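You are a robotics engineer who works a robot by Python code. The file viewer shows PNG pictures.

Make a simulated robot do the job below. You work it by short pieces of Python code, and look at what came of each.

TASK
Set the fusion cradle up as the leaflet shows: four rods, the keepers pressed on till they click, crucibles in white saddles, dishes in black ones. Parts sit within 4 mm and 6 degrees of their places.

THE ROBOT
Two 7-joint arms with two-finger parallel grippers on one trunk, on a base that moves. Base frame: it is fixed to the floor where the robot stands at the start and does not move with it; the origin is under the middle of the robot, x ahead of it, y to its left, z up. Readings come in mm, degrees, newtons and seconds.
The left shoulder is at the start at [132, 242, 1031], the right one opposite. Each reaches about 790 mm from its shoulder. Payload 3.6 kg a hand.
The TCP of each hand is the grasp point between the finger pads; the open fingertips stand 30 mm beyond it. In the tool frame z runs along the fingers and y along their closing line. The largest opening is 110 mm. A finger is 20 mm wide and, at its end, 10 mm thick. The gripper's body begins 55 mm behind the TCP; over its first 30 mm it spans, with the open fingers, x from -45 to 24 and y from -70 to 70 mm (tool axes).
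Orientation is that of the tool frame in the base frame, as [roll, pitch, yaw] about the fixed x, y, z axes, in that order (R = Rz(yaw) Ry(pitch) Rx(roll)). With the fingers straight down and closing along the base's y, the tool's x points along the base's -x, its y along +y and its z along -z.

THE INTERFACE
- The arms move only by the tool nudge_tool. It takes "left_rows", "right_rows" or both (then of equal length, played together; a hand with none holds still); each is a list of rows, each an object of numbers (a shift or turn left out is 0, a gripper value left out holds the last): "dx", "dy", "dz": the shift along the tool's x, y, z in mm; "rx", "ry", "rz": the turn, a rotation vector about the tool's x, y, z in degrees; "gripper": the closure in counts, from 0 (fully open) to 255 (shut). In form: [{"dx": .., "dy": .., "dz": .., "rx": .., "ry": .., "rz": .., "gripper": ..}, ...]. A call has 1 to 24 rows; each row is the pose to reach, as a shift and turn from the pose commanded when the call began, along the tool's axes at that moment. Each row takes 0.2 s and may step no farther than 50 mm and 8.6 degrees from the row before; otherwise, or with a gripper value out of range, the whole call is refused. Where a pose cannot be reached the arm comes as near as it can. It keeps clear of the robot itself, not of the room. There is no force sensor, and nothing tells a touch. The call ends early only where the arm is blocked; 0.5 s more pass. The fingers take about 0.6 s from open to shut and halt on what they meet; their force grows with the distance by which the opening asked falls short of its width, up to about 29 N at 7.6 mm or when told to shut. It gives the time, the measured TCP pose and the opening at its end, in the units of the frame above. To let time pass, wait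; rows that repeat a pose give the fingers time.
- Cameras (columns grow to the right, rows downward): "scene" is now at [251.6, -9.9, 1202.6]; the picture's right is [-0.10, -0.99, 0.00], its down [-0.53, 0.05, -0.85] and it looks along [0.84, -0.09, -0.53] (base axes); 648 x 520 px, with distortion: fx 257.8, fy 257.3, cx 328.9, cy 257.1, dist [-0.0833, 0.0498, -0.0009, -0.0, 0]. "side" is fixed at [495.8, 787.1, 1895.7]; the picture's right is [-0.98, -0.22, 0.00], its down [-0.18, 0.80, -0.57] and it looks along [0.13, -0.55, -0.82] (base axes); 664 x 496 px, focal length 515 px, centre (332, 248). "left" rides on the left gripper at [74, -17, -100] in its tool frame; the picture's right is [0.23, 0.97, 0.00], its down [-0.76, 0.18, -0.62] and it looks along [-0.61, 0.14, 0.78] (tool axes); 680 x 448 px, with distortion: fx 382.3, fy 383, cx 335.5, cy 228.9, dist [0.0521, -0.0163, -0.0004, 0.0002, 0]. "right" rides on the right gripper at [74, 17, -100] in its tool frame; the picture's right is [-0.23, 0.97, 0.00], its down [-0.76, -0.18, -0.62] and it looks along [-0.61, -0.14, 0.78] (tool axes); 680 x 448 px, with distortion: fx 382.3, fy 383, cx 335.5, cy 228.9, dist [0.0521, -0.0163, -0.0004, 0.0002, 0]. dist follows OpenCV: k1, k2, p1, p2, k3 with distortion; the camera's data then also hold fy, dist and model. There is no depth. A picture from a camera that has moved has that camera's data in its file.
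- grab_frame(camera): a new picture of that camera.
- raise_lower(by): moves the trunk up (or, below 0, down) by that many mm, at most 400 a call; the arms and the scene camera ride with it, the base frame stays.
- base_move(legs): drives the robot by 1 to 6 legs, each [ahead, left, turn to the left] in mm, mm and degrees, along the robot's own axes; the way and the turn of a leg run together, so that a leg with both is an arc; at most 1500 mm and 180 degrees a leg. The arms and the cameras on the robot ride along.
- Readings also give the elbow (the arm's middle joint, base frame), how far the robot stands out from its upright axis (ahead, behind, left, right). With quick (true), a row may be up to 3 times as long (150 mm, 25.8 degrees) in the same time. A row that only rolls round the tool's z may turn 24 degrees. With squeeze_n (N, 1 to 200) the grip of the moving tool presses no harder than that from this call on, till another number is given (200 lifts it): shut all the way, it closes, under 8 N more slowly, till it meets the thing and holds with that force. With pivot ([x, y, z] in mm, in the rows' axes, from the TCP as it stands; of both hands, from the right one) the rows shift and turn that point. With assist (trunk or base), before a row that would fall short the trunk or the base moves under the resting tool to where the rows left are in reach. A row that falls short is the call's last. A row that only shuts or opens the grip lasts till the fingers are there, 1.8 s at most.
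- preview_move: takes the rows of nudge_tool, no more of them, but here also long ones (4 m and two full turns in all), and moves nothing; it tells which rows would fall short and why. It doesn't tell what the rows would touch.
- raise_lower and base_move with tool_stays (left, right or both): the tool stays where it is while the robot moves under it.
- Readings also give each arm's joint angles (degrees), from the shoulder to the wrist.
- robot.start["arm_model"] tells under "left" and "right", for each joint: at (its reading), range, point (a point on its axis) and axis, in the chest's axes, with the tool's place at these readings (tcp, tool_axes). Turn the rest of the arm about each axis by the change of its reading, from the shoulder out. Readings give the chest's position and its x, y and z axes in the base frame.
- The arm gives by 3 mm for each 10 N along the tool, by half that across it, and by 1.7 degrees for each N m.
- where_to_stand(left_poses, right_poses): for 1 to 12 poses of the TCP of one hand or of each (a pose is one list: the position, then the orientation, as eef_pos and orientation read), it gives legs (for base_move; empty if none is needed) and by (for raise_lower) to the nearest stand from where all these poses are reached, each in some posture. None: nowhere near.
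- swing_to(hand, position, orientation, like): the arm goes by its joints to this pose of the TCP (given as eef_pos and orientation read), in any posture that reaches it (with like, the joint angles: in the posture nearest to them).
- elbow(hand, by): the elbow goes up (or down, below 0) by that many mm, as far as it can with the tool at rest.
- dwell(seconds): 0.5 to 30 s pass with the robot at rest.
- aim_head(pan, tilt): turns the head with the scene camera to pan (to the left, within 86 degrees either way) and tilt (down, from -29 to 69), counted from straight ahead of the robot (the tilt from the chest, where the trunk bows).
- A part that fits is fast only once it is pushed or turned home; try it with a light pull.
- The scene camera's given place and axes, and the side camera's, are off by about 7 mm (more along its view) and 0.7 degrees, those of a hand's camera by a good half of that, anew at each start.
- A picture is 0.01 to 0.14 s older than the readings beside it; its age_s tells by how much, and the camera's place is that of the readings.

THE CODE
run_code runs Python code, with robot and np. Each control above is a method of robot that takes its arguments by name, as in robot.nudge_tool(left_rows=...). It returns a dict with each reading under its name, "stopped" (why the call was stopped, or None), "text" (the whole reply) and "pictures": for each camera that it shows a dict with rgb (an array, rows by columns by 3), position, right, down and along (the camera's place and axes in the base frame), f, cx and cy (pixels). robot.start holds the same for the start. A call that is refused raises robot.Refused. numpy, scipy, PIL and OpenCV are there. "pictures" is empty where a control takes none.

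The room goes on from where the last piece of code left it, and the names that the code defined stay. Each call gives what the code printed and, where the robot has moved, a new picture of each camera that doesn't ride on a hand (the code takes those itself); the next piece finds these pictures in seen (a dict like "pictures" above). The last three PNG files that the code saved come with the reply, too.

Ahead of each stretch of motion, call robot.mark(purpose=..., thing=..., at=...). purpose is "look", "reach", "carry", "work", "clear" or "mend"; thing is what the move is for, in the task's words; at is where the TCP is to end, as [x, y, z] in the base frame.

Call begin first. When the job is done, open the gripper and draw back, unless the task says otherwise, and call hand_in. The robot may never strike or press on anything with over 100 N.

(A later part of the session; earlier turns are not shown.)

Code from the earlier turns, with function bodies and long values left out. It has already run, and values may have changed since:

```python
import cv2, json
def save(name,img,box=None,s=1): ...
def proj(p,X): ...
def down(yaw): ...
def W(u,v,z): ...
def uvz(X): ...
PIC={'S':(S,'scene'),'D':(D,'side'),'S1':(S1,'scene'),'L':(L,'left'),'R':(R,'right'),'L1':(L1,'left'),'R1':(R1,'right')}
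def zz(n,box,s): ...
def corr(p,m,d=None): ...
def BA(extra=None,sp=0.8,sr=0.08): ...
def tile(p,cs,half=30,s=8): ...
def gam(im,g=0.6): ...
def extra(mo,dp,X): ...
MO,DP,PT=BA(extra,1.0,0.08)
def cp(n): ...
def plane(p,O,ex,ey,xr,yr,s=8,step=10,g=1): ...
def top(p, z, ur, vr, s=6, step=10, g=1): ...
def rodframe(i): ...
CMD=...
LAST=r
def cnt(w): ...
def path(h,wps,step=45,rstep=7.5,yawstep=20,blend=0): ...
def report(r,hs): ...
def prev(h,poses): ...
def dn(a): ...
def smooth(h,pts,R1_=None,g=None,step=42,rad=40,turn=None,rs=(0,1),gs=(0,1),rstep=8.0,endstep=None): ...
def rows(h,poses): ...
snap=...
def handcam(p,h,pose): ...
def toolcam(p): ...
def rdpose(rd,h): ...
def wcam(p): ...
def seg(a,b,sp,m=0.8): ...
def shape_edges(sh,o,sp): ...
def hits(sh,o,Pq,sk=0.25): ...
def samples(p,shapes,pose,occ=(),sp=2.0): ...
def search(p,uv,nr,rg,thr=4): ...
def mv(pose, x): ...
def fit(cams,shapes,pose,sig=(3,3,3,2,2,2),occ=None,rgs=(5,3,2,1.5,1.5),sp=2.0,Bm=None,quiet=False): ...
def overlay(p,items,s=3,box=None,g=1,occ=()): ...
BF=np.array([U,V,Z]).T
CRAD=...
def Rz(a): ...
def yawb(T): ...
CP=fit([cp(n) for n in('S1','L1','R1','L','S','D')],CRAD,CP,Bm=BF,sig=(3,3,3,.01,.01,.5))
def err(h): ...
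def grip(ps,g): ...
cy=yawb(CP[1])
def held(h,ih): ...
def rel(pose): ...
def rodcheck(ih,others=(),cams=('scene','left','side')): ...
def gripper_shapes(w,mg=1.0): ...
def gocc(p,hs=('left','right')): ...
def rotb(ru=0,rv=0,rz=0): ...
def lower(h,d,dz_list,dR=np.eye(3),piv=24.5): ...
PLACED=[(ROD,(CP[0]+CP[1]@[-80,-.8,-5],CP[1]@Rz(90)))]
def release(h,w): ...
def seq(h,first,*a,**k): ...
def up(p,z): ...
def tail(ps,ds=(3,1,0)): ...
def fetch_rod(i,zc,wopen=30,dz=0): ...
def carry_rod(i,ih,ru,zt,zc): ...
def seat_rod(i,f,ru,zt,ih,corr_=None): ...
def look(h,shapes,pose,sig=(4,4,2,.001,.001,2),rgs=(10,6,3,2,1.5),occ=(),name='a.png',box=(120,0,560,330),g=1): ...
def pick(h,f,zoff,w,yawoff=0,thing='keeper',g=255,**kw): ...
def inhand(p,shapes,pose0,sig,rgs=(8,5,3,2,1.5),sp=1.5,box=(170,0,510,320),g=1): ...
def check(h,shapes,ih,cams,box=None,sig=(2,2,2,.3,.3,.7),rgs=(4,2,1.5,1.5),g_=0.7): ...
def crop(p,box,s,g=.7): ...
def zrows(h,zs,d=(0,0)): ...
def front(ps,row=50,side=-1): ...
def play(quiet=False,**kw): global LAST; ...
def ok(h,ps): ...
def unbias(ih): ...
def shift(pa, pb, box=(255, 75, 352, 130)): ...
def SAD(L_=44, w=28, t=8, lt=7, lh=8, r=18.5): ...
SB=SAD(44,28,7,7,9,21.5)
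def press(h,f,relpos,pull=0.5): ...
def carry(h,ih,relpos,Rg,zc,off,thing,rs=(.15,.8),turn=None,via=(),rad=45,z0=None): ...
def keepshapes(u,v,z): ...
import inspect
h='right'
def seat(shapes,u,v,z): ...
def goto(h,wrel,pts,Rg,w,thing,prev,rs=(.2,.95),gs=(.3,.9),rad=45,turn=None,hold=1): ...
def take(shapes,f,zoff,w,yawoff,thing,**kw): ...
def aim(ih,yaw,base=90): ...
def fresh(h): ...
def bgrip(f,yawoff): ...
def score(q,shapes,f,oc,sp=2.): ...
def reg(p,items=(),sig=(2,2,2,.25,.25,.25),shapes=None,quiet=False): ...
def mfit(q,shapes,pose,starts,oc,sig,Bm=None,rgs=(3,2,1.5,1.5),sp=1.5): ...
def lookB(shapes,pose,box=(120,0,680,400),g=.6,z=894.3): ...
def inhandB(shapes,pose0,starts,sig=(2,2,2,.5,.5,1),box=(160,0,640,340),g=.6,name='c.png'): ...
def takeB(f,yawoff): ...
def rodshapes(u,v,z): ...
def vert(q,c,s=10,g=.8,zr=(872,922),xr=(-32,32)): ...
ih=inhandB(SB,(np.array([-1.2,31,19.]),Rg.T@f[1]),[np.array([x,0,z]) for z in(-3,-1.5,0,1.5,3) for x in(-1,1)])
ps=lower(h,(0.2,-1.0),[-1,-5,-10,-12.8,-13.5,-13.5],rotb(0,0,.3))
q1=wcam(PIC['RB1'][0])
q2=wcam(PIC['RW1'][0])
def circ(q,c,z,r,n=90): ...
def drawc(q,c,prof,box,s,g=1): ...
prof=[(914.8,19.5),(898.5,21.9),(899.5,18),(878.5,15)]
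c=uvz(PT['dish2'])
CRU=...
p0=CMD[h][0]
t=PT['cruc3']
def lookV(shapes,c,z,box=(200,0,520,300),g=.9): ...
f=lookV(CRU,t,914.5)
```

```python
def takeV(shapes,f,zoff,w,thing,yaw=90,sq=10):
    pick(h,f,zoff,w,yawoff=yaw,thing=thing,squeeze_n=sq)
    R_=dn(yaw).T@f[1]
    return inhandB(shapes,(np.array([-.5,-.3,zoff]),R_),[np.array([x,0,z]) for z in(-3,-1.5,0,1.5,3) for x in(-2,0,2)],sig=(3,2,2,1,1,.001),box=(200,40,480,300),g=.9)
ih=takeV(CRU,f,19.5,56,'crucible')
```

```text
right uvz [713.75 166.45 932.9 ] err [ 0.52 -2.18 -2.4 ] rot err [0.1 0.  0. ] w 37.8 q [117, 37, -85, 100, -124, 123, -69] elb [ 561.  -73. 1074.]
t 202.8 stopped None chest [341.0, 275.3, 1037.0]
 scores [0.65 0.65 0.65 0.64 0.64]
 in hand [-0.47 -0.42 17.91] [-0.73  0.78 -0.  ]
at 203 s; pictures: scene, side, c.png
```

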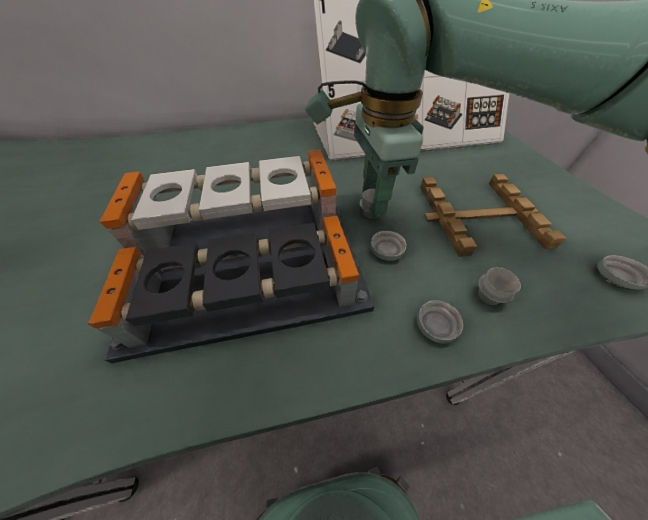

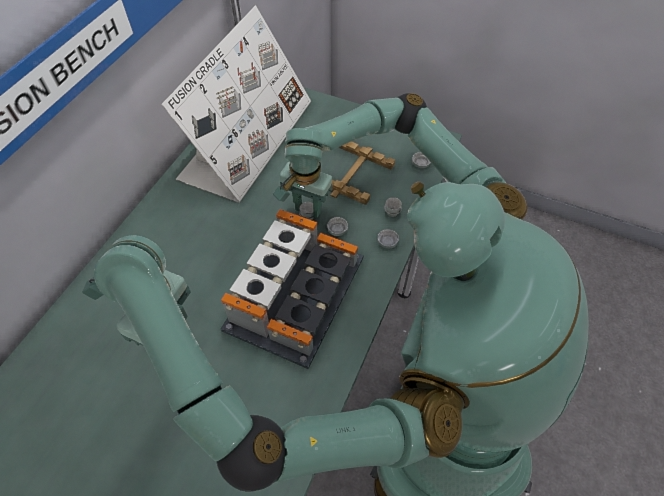

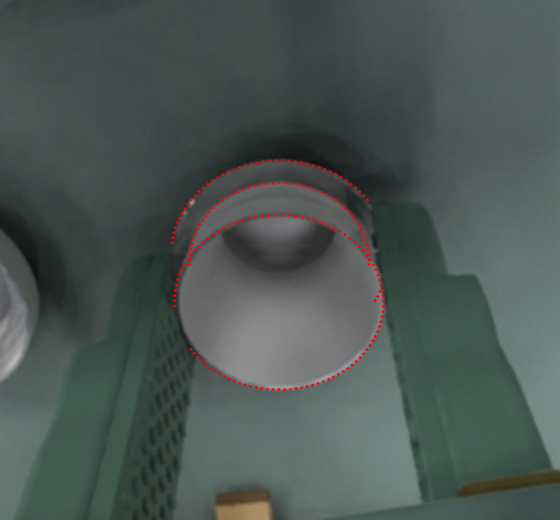

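```python
def survey(idx,cams=('left','scene')):
    ps=[snap(c) for c in cams];qs=[reg(p,PLACED,quiet=True) for p in ps]
    for i in idx:
        sh,po=PLACED[i];oc=[gocc(p)+[(CRAD,CP)]+[x for k,x in enumerate(PLACED) if k!=i] for p in ps]
        f_=fit(qs,sh,po,Bm=BF,sig=(1.5,1.5,1.5,1.5,1.5,1.5),occ=oc,rgs=(2,1.5,1.5),sp=1.2,quiet=True)
        print(i,rel(po),'->',rel(f_),'yaw %.2f'%(yawb(f_[1])-cy),'lean',np.degrees(CP[1].T@f_[1][:,2])[:2])
    return qs
qs=survey(range(8,14))
ih=(ih[0],dn(90).T@CP[1])
offR=(1.7,0.3,-1.6)
carry(h,ih,(49.8,69.7,77),dn(90),1064,offR,'crucible',rad=35)
f=check(h,CRU,ih,['right','left','scene'],g_=.8,rgs=(6,3,1.5,1.5),sig=(3,3,3,1.5,1.5,.001))
```

```text
8 [49.8 69.5 42.9] -> [49.77 70.97 42.92] yaw -0.91 lean [-0.03  0.02]
9 [49.6 -0.8 42.9] -> [50.2   0.13 43.14] yaw -0.52 lean [-0.21  0.69]
10 [ 49.5 -69.5  42.9] -> [ 50.8  -68.97  42.72] yaw -0.37 lean [-0.11 -0.02]
11 [-51.3  70.8   8. ] -> [-50.75  71.4    7.66] yaw -0.19 lean [ 0.1  -0.12]
12 [-50.    1.4   8.3] -> [-49.42   0.88   7.61] yaw -0.23 lean [ 0.58 -0.92]
13 [-49.6 -69.2   8.3] -> [-48.86 -69.38   7.77] yaw -0.51 lean [ 0.57 -0.45]
every row is in reach 15
right uvz [ 695.67  445.02 1033.4 ] err [-0.45  0.78 -1.24] rot err [0.1 0.  0.2] w 37.8 q [130, -14, -83, 52, -122, 131, -69] elb [ 571.  194. 1145.]
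t 205.9 stopped None chest [340.9, 275.5, 1037.5]
 reg right score 0.58 shift [-1.33 -0.42  0.18]
readings [47.65 70.21 77.36] yaw 0.20 up leans [ 0.  -0.1]
 fit dx [ 1.6   0.45 -0.81 -0.26  0.03  0.  ] sd [0.14 0.24 0.51 0.46 0.72 0.  ] n 188 med 0.20
['right'] [49.24 70.65 76.55] yaw 0.20 up leans [0.03 0.16]
 fit dx [ 1.78  0.8  -0.04 -0.21  0.13  0.  ] sd [0.13 0.14 0.25 0.41 0.63 0.  ] n 458 med 0.40
['right', 'left', 'scene'] [49.43 71.01 77.32] yaw 0.20 up leans [0.13 0.11]
at 206 s; pictures: scene, side, a.png, b.png
```

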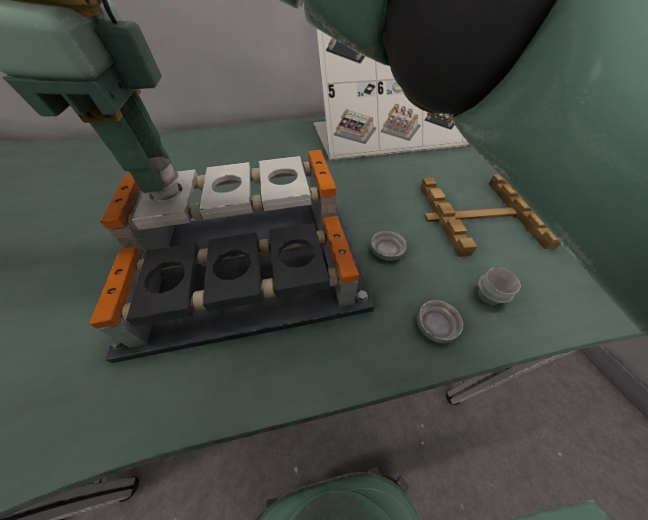

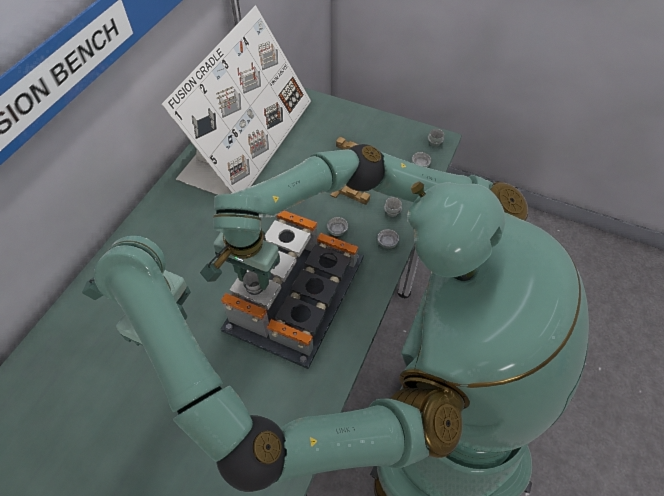

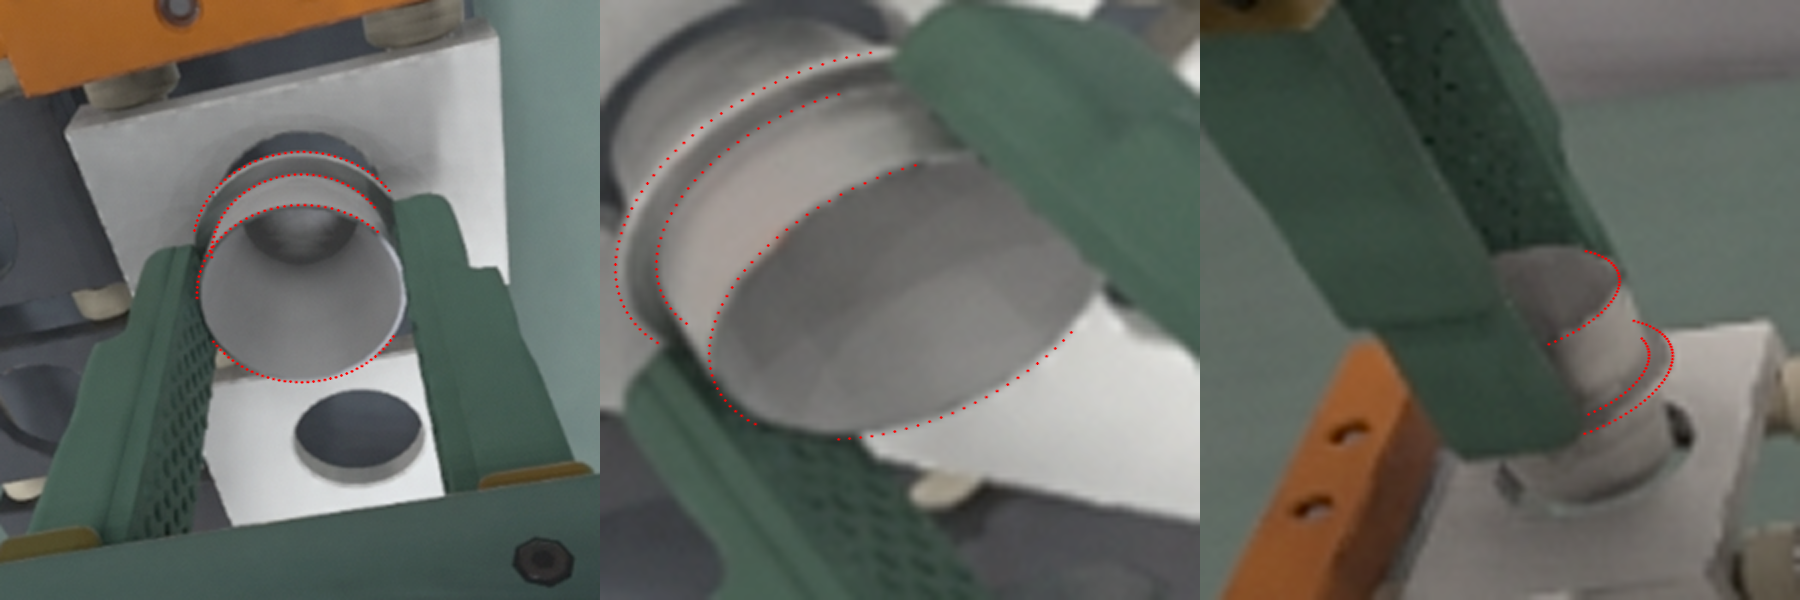

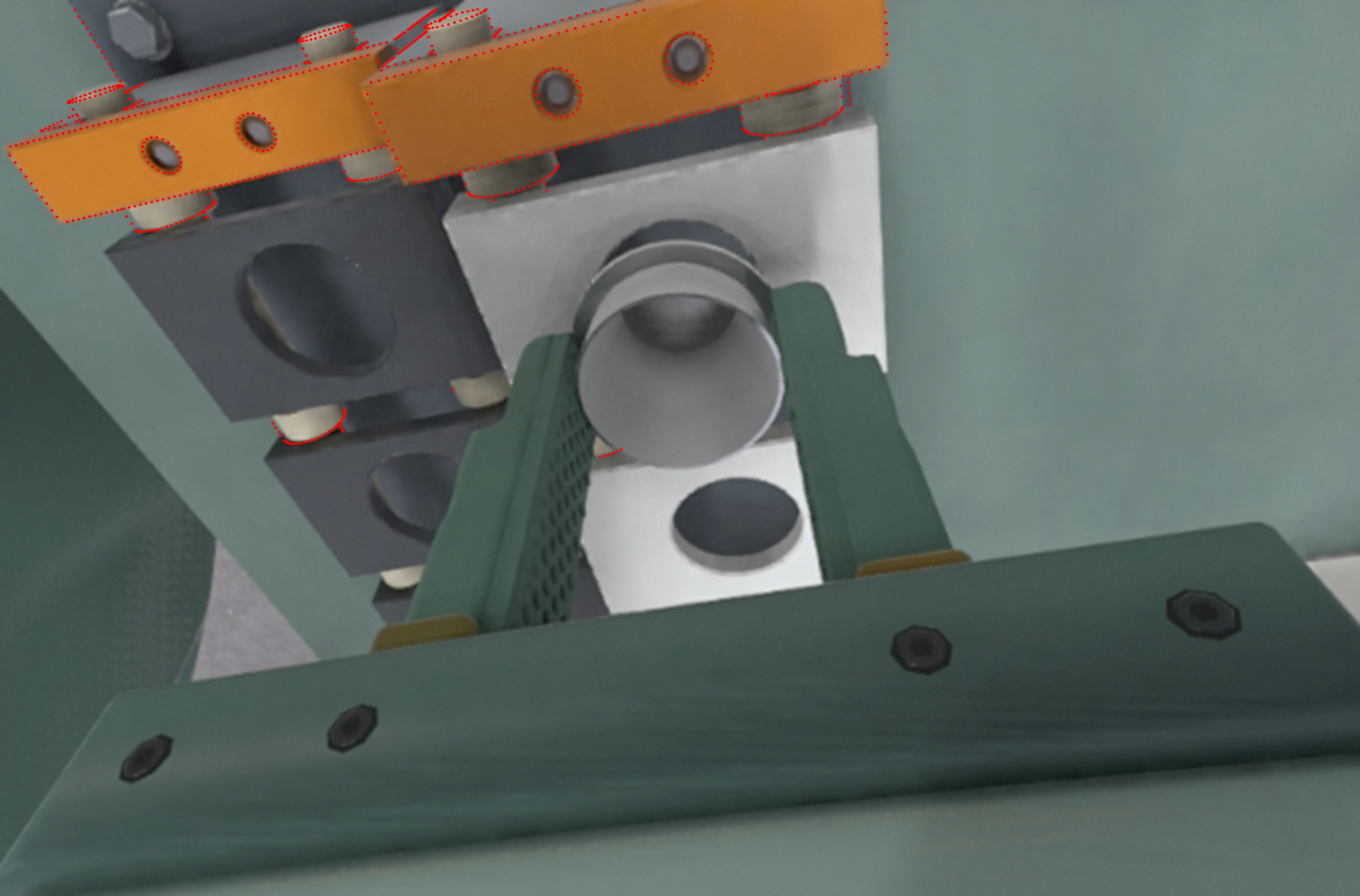

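```python
for i,(u,v,z) in zip(range(8,14),[(49.8,70.7,42.9),(50.1,0,42.9),(50.4,-69.1,42.9),(-50.8,71.3,7.9),(-49.6,1.0,7.9),(-49.3,-69.3,7.9)]): PLACED[i]=seat(PLACED[i][0],u,v,z)
ps=lower(h,(0.3,0),[-3,-9,-14,-16.5,-17,-17])
robot.mark(purpose='carry',thing='crucible',at=list(ps[-1][0]))
play(right=ps)
f=check(h,CRU,ih,['right','left','scene'],g_=.8,rgs=(6,3,1.5,1.5),sig=(3,3,3,1.5,1.5,.001))
```

```text
right uvz [ 698.09  442.53 1017.  ] err [ 1.66 -1.71 -0.64] rot err [ 0.1 -0.1  0.2] w 37.8 q [128, -13, -83, 56, -122, 129, -66] elb [ 579.  190. 1137.]
t 207.3 stopped None chest [340.4, 275.3, 1036.8]
 reg right score 0.56 shift [ 0.67 -1.68  0.64]
readings [50.1  67.72 60.96] yaw 0.20 up leans [-0.1 -0.1]
 fit dx [-0.42  1.58 -1.14 -0.55 -0.02  0.  ] sd [0.15 0.28 0.53 0.51 0.7  0.  ] n 148 med 0.18
['right'] [49.68 69.31 59.82] yaw 0.20 up leans [-0.12  0.45]
 fit dx [-0.26  1.74 -0.74 -0.45 -0.11 -0.  ] sd [0.14 0.15 0.25 0.44 0.6  0.  ] n 472 med 0.35
['right', 'left', 'scene'] [49.84 69.46 60.22] yaw 0.20 up leans [-0.21  0.35]
at 207 s; pictures: scene, side, a.png, b.png
```

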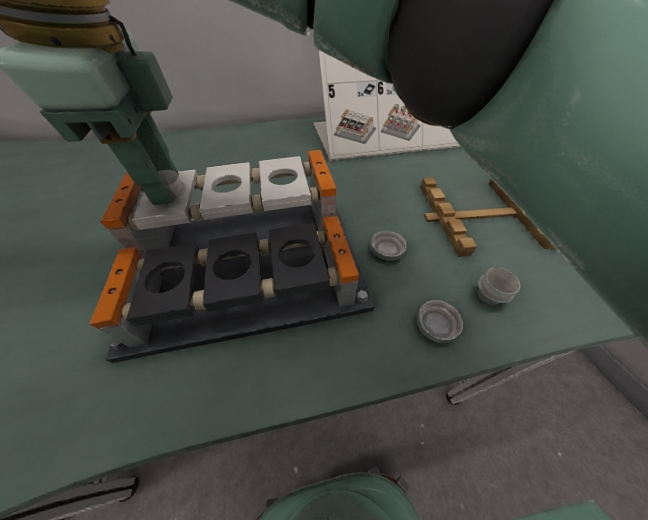

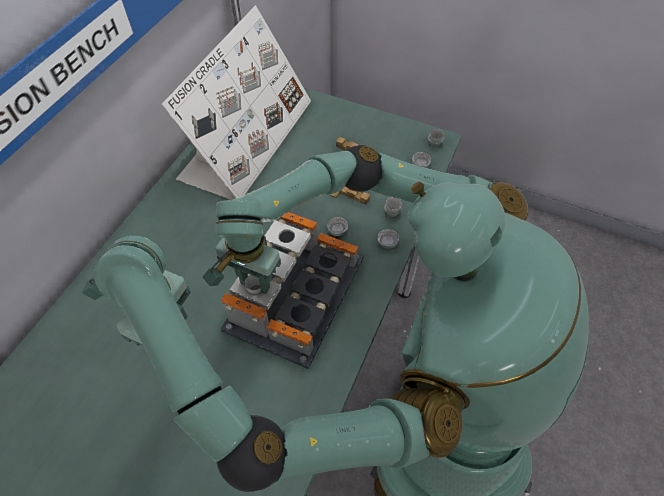

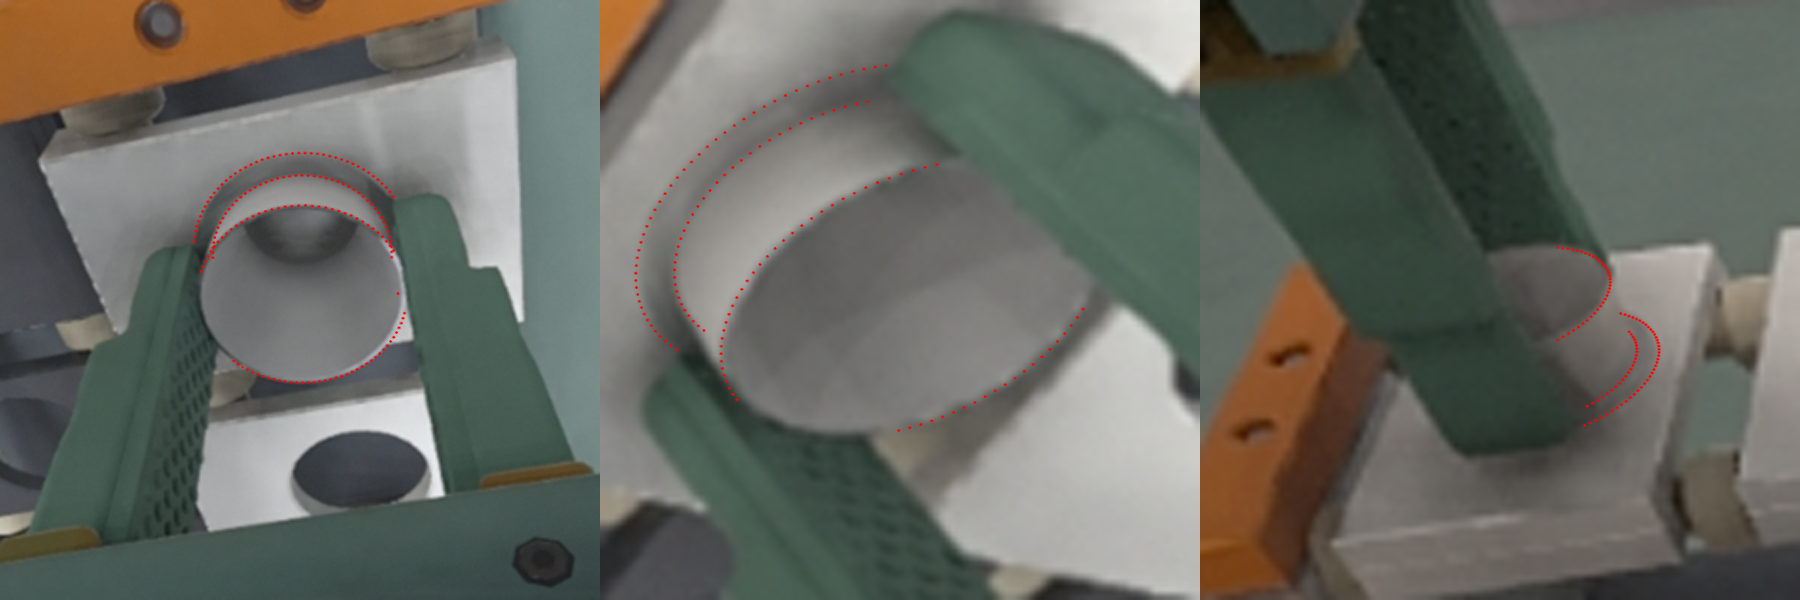

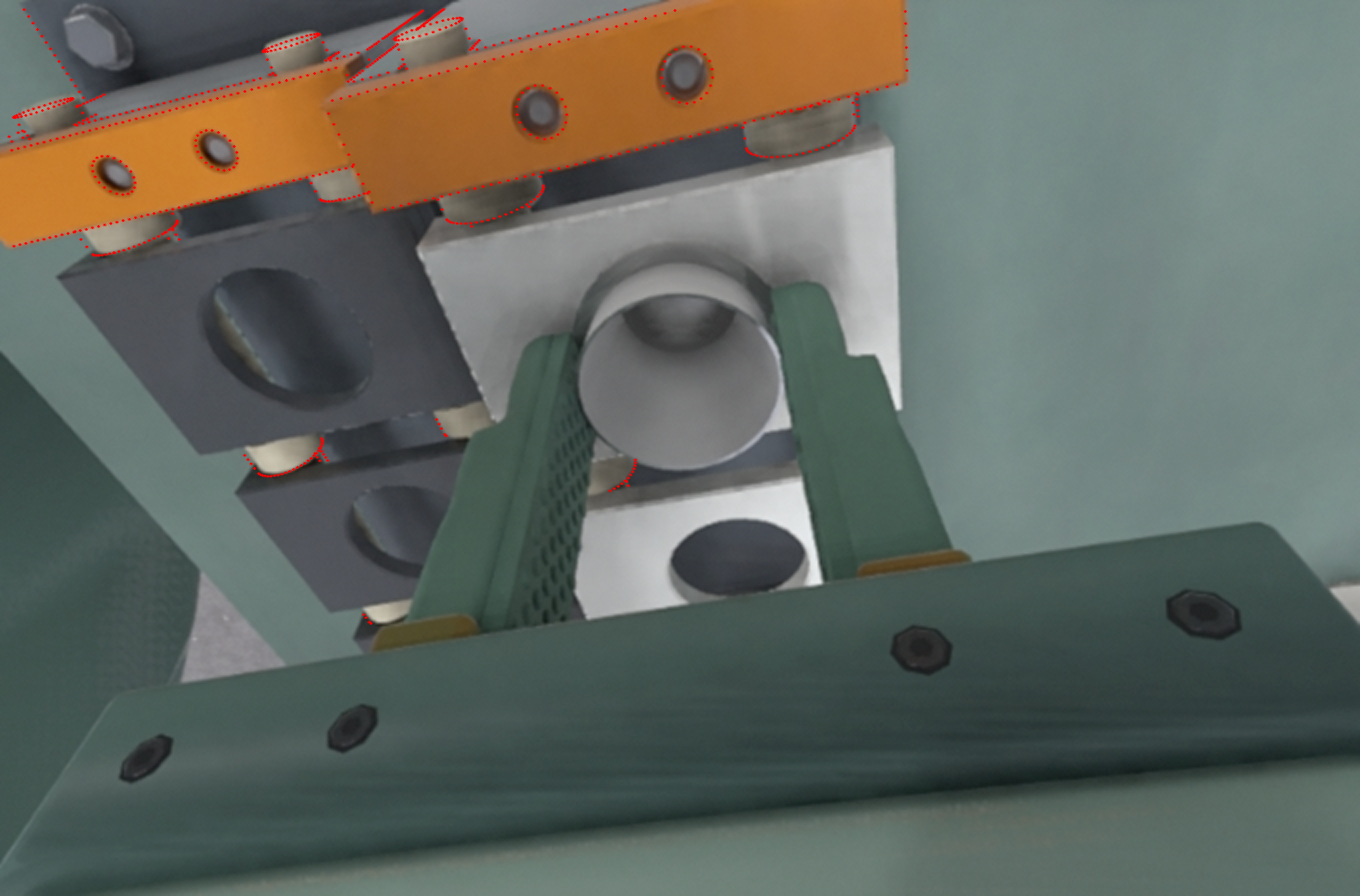

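```python
p0=CMD[h][0];t=PT['cruc1']
goto(h,56,[up(p0,1056),W(590,190,1050),up(t,986)-W(1.5,1,0)],dn(90),56,'crucible','crucible',rad=30)
PLACED.append(seat(CRU,49.8,69.8,60))
f=lookV(CRU,t,914.5)
qs=survey([8,14])
```

```text
every row is in reach 14
opened to 56.1
right uvz [527.52  72.18 984.5 ] err [-0.25  3.42 -1.5 ] rot err [-0.  -0.2 -0.3] w 56.1 q [122, 67, -70, 138, -112, 136, -65] elb [ 434. -186. 1075.]
t 210.8 stopped None chest [340.1, 275.4, 1036.9]
 scores [0.74 0.74 0.74 0.74 0.74]
 seen at [529.14  67.61 914.43]  from tcp [  1.62  -4.57 -70.07]
8 [49.8 70.7 42.9] -> [49.67 70.93 42.72] yaw -0.92 lean [0.06 0.26]
14 [49.8 69.8 60. ] -> [50.16 69.71 60.78] yaw -0.00 lean [-0.32 -0.43]
at 211 s; pictures: scene, side, a.png
```

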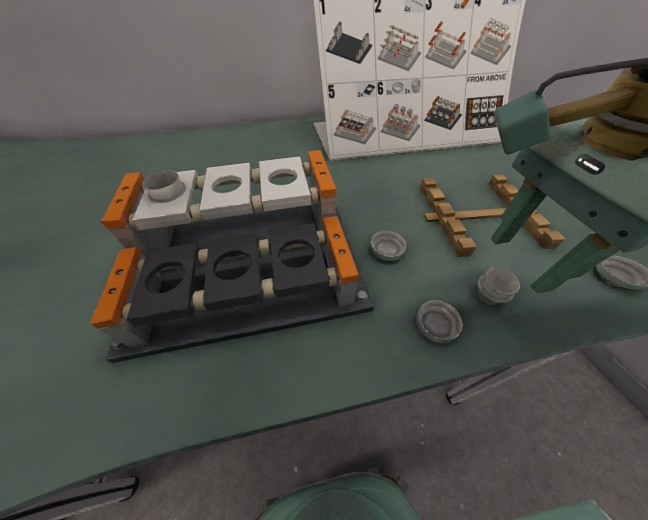

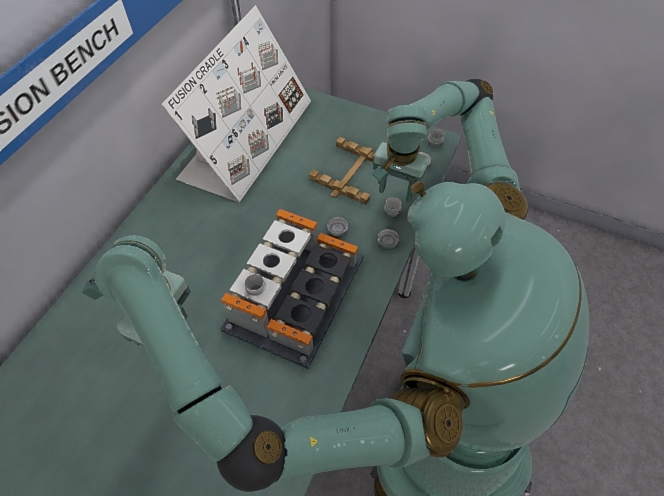

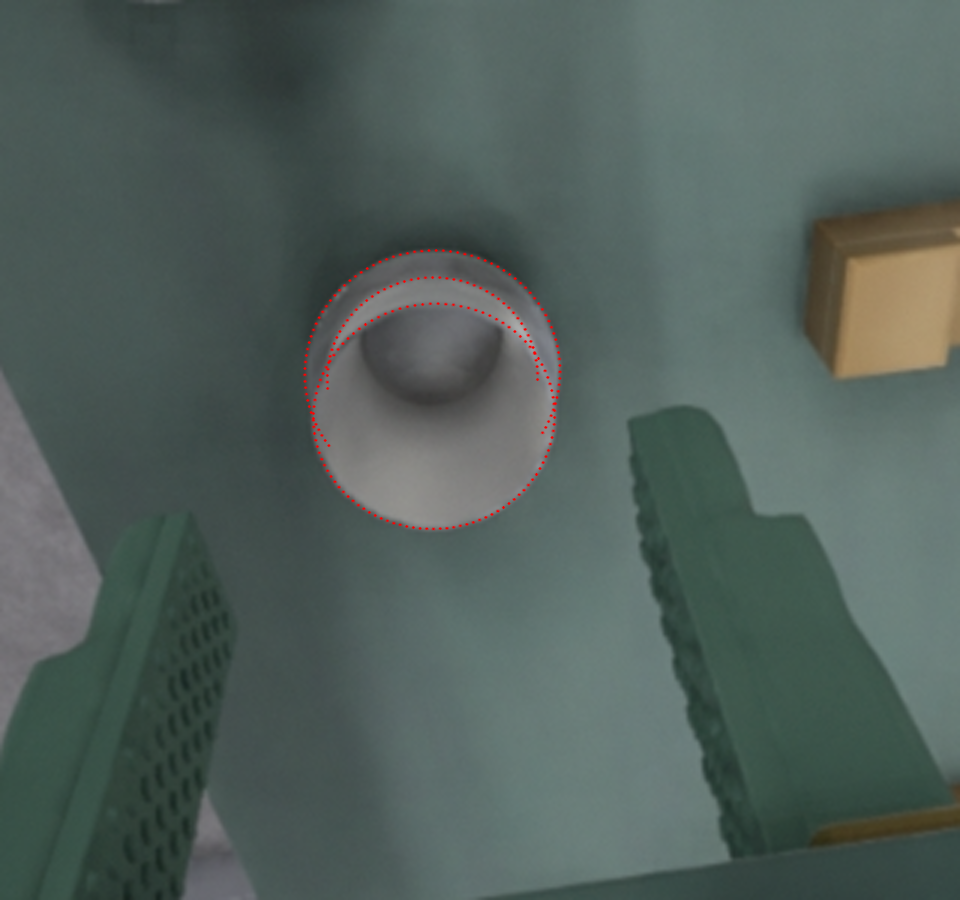

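```python
exec(inspect.getsource(pick).replace("e=err(h);tg=f[0]+Z*zoff-e*0.8","e0=W(.7,-1.2,-2.1);e=e0+.35*(err(h)-e0);tg=f[0]+Z*zoff-e"))
ih=takeV(CRU,f,19.5,56,'crucible')
assert 36<LAST['right_width']<40 and abs(ih[0][0])<4
ih=(ih[0],dn(90).T@CP[1])
offR=(1.7,0.5,-1.6)
carry(h,ih,(50.1,0,77),dn(90),1064,offR,'crucible',rad=35,z0=1030,via=[W(590,180,1064)])
f=check(h,CRU,ih,['right','left','scene'],g_=.8,rgs=(6,3,1.5,1.5),sig=(3,3,3,1.5,1.5,.001))
```

```text
right uvz [531.28  67.51 933.3 ] err [ 2.51  0.32 -2.52] rot err [-0.2  -0.2  -0.18] w 38.5 q [114, 71, -72, 142, -116, 128, -62] elb [ 424. -193. 1054.]
t 213.7 stopped None chest [339.9, 275.3, 1037.0]
 scores [0.77 0.76 0.76 0.76 0.75]
 in hand [-0.28 -0.4  20.24] [ 0.04 -0.11  0.  ]
every row is in reach 16
right uvz [ 697.5   373.76 1035.4 ] err [ 1.05 -0.39 -1.56] rot err [-0.2 -0.1  0.1] w 38.5 q [129, 1, -82, 70, -122, 132, -65] elb [ 594.  118. 1143.]
t 217.0 stopped None chest [339.5, 275.0, 1034.2]
 reg right score 0.52 shift [ 0.34 -2.44 -0.21]
readings [49.49 -0.96 77.04] yaw 0.10 up leans [-0.1  0.2]
 fit dx [-0.06  2.71  0.86 -0.36  0.46 -0.  ] sd [0.13 0.24 0.49 0.46 0.67 0.  ] n 213 med 0.22
['right'] [49.43  1.75 77.9 ] yaw 0.10 up leans [0.36 0.56]
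 fit dx [-0.03  2.8   1.1  -0.28  0.34  0.  ] sd [0.11 0.13 0.24 0.41 0.62 0.  ] n 433 med 0.30
['right', 'left', 'scene'] [49.46  1.84 78.14] yaw 0.10 up leans [0.24 0.48]
at 217 s; pictures: scene, side, c.png, a.png, b.png
```

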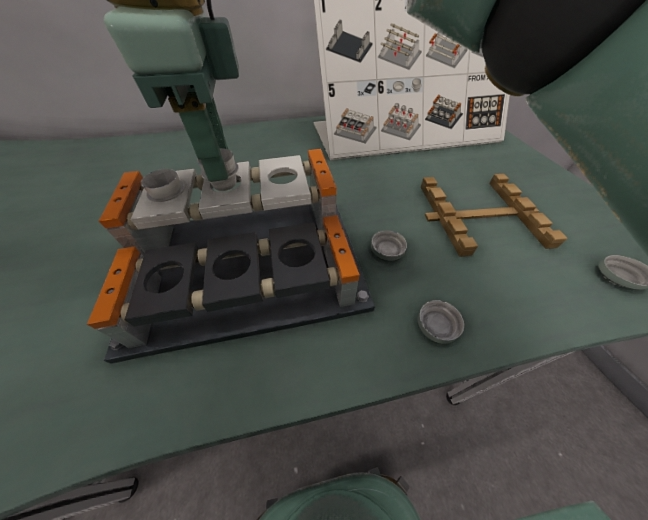

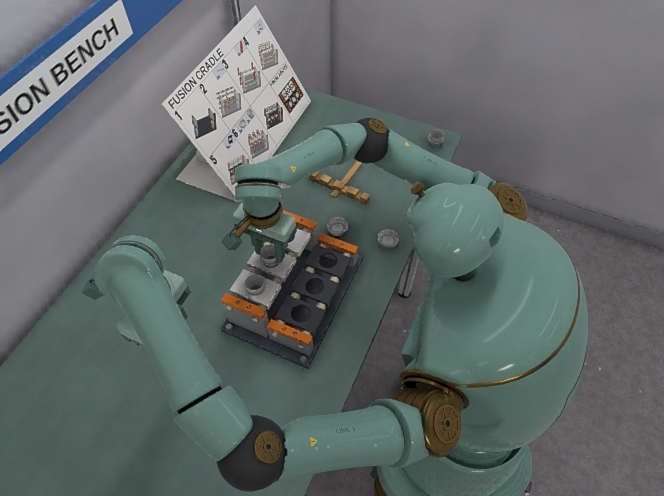

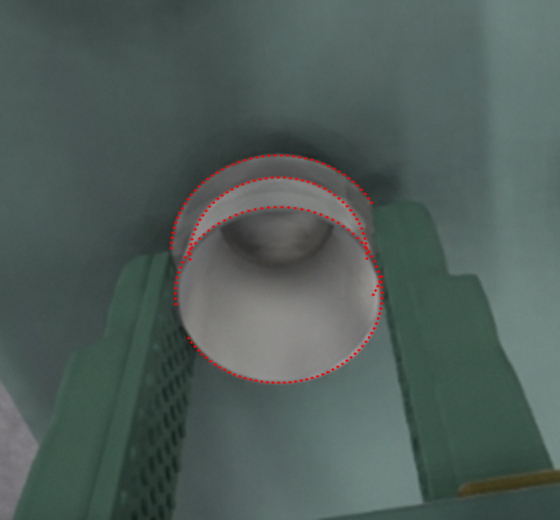

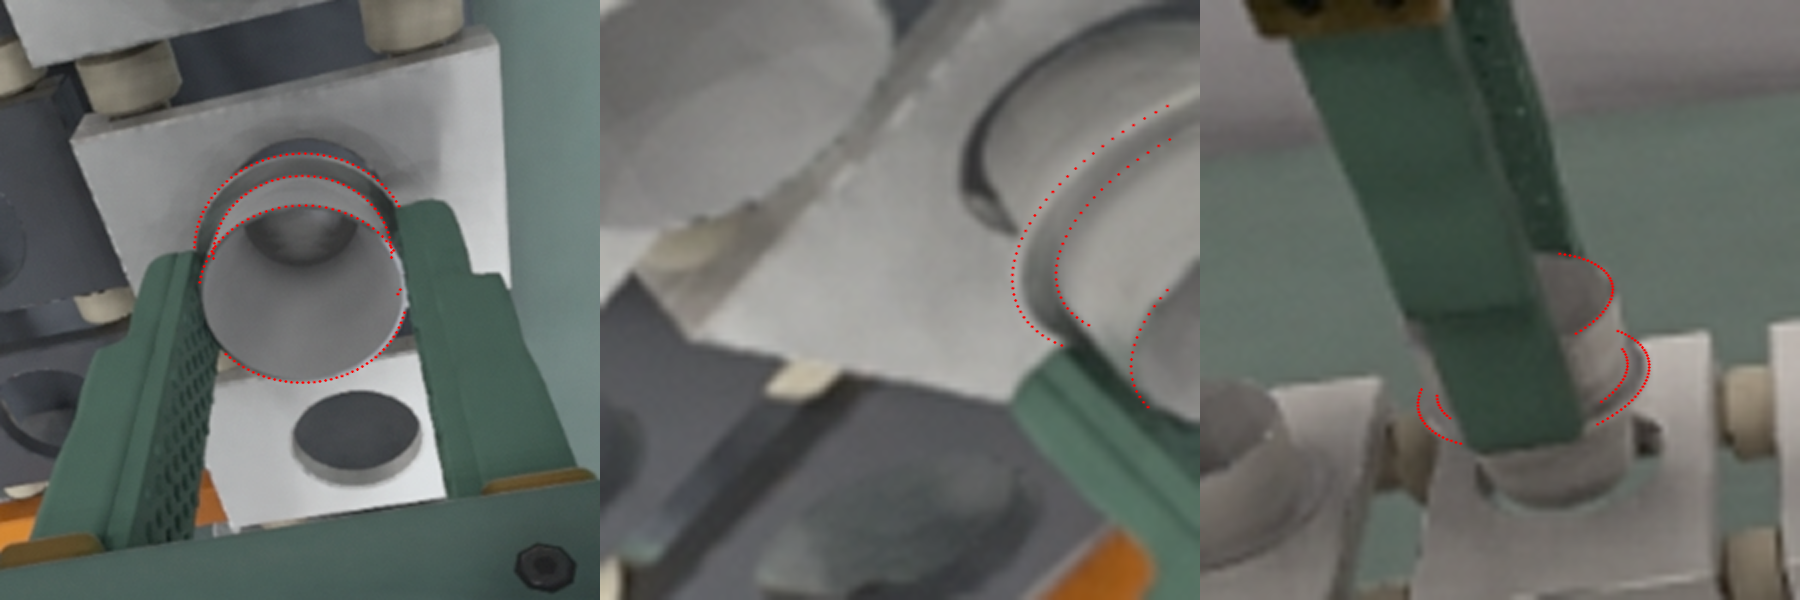

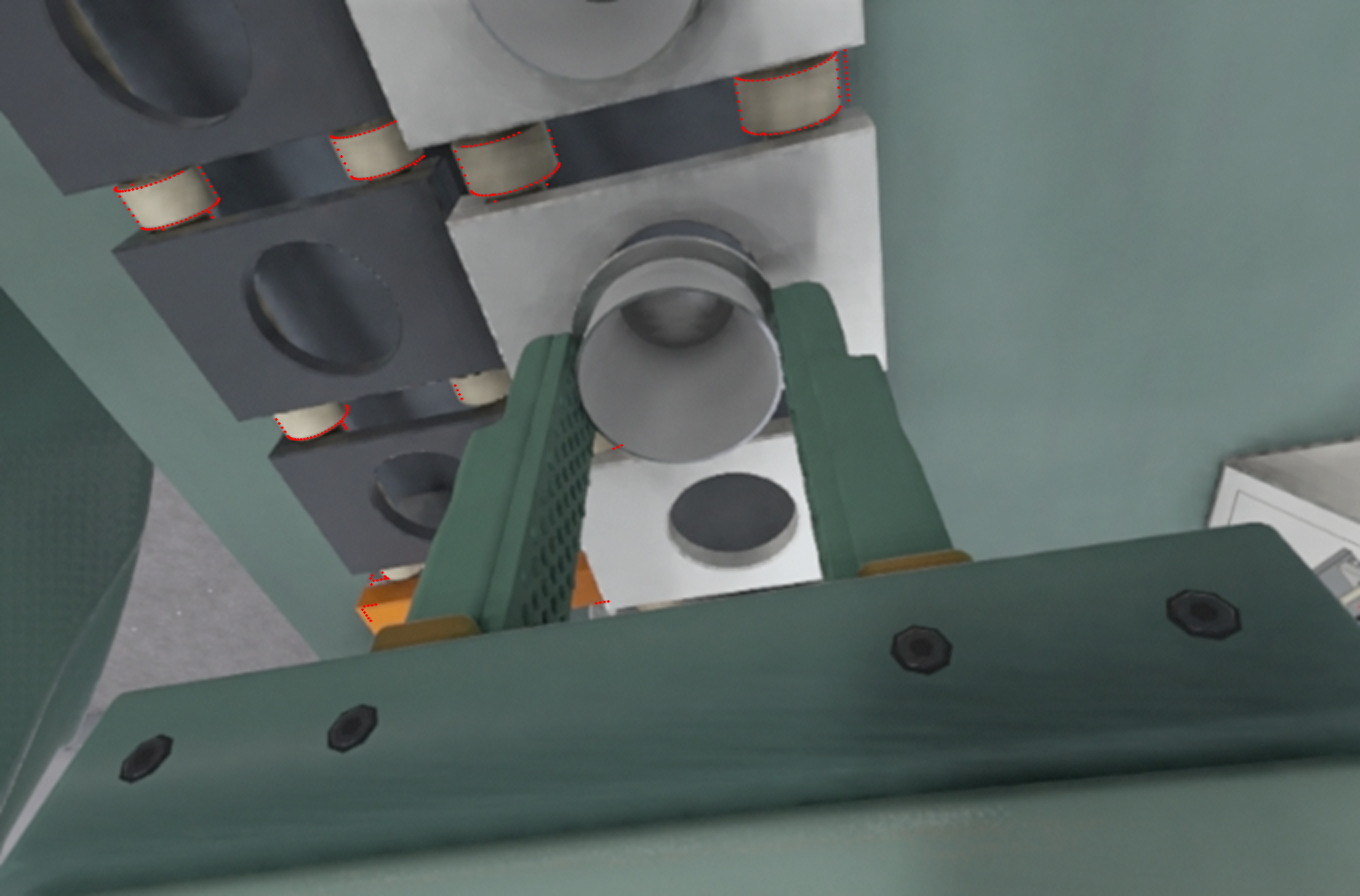

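```python
ps=lower(h,(0.3,-1.0),[-3,-9,-14.5,-17,-17.5,-17.5])
robot.mark(purpose='carry',thing='crucible',at=list(ps[-1][0]))
play(right=ps)
f=check(h,CRU,ih,['right','left','scene'],g_=.8,rgs=(6,3,1.5,1.5),sig=(3,3,3,1.5,1.5,.001))
```

```text
right uvz [ 698.38  372.91 1017.3 ] err [ 1.63 -0.24 -2.16] rot err [-0.2 -0.2  0.1] w 38.5 q [127, 1, -82, 73, -122, 130, -63] elb [ 595.  116. 1132.]
t 218.3 stopped None chest [339.5, 275.0, 1034.2]
 reg right score 0.55 shift [ 0.11 -2.27 -1.33]
readings [50.4  -1.81 58.94] yaw 0.10 up leans [-0.2  0.2]
 fit dx [ 0.2   2.18  1.44 -0.88  0.23 -0.  ] sd [0.15 0.28 0.54 0.5  0.67 0.  ] n 205 med 0.26
['right'] [50.6   0.37 60.38] yaw 0.10 up leans [0.03 1.08]
 fit dx [ 0.26  2.31  1.74 -0.55  0.24 -0.  ] sd [0.13 0.15 0.26 0.42 0.6  0.  ] n 428 med 0.34
['right', 'left', 'scene'] [50.66  0.51 60.67] yaw 0.10 up leans [0.04 0.75]
at 218 s; pictures: scene, side, a.png, b.png
```

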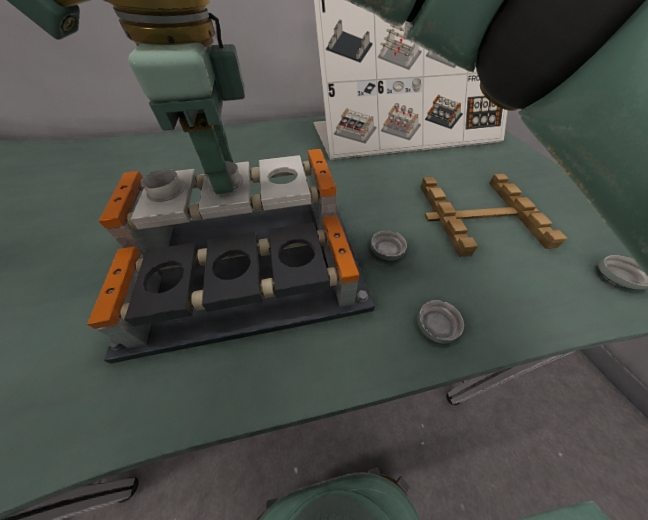

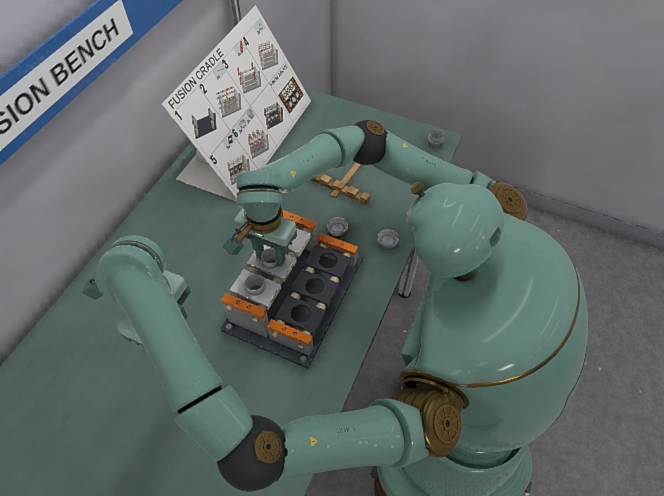

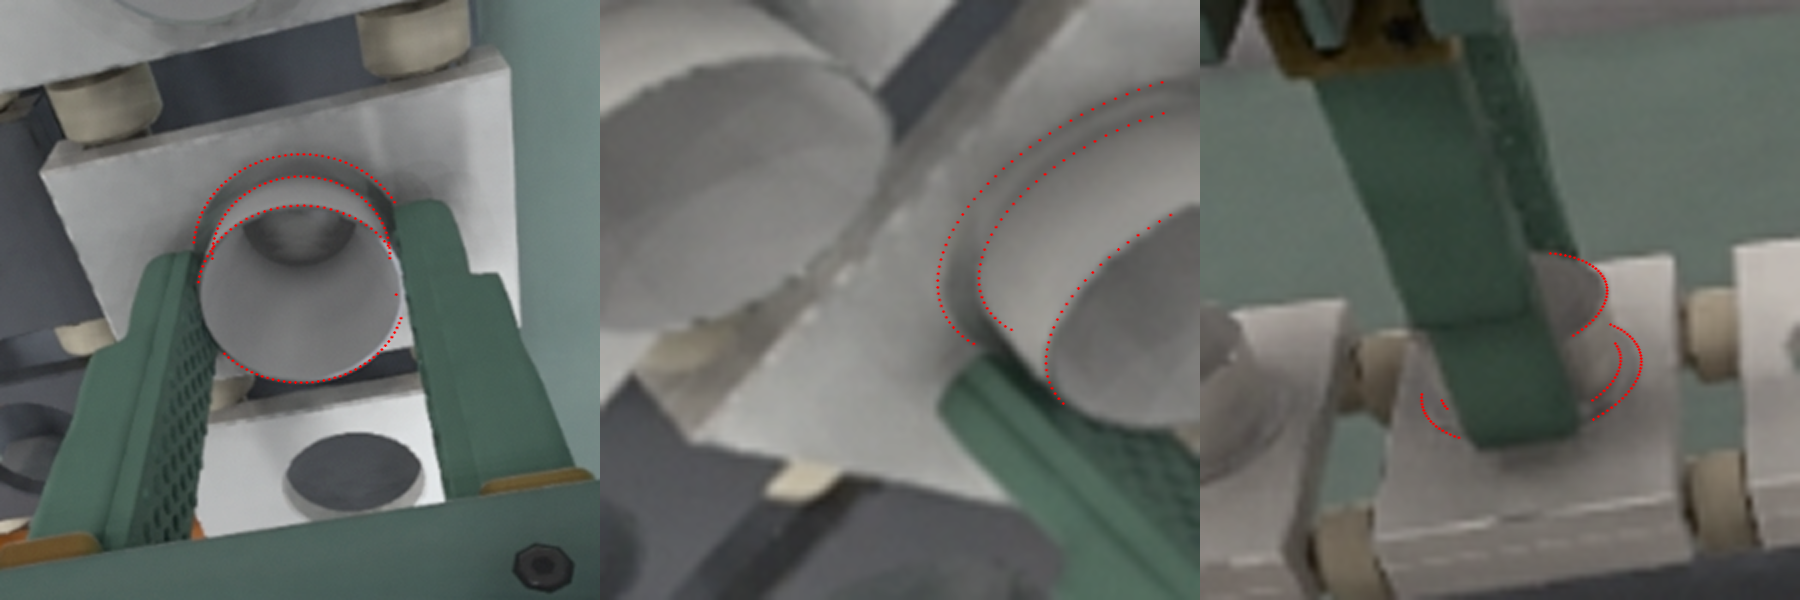

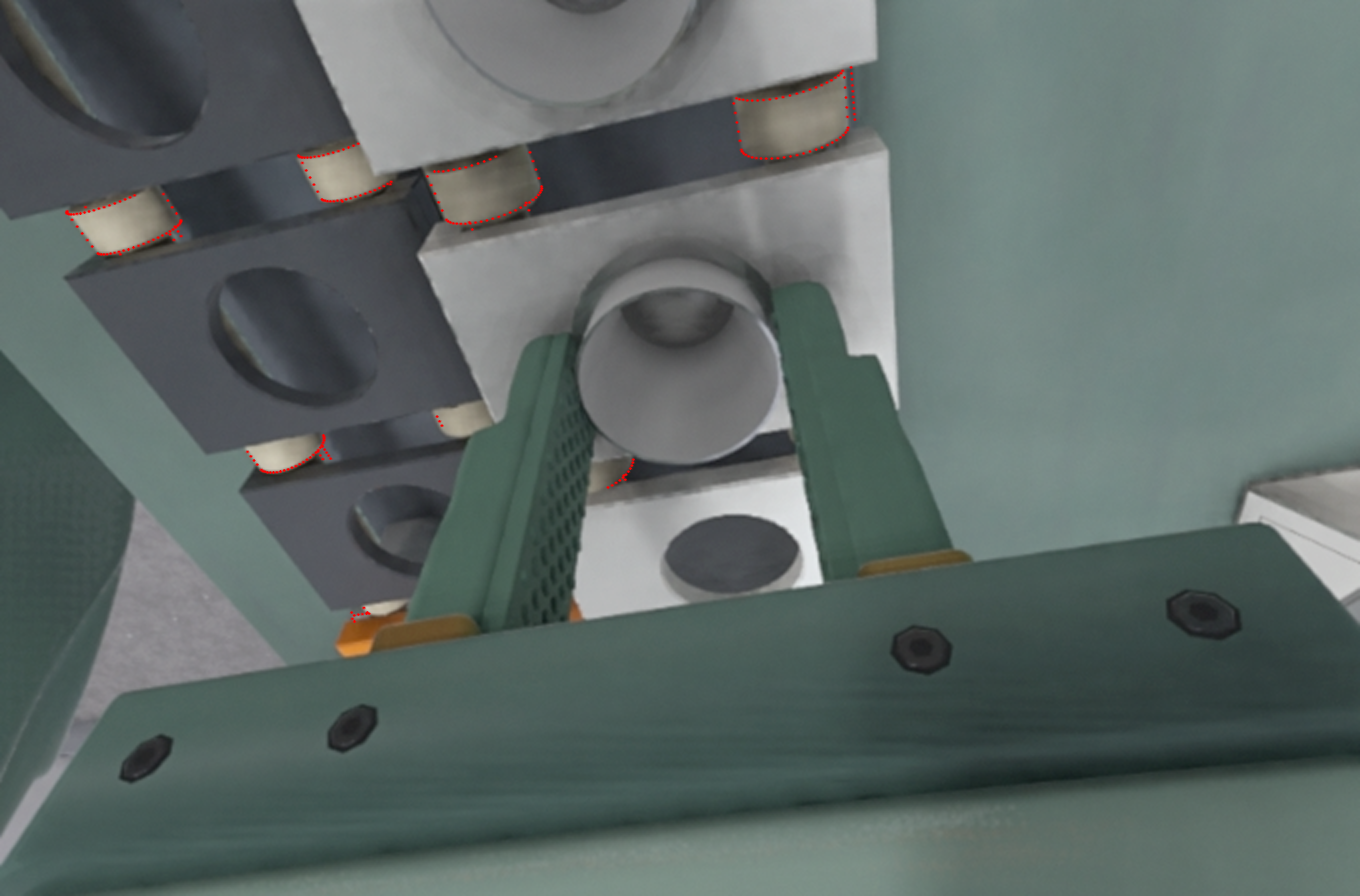

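```python
p0=CMD[h][0];t=PT['cruc2']
goto(h,56,[up(p0,1056),W(625,160,1052),up(t,986)-W(1,0,0)],dn(45),56,'crucible','crucible',rad=30,rs=(.15,.9))
PLACED.append(seat(CRU,50.5,.4,60.5))
f=lookV(CRU,t,914.5)
qs=survey([9,15])
```

```text
right hand would fall short: row 15, 16, 17, 18, 19 (row 15: joint 6 at its end (1 is at the shoulder); short by 36.0 mm and 3.0 degrees; another posture of the arm reaches the last pose; with assist the robot looks for a place from which the rows are in reach) 19
Traceback (most recent call last):
  File "code109", line 2, in <module>
    goto(h,56,[up(p0,1056),W(625,160,1052),up(t,986)-W(1,0,0)],dn(45),56,'crucible','crucible',rad=30,rs=(.15,.9))
    ~~~~^^^^^^^^^^^^^^^^^^^^^^^^^^^^^^^^^^^^^^^^^^^^^^^^^^^^^^^^^^^^^^^^^^^^^^^^^^^^^^^^^^^^^^^^^^^^^^^^^^^^^^^^^^
  File "code78", line 6, in goto
    ok(h,ps)
    ~~^^^^^^
  File "code51", line 23, in ok
    t=robot.preview_move(**{h+'_rows':rows(h,[ps[i] for i in idx])})['text'];print(t,len(ps));assert 'every row' in t
                                                                                                     ^^^^^^^^^^^^^^^^
AssertionError
at 218 s; pictures: scene, side
```

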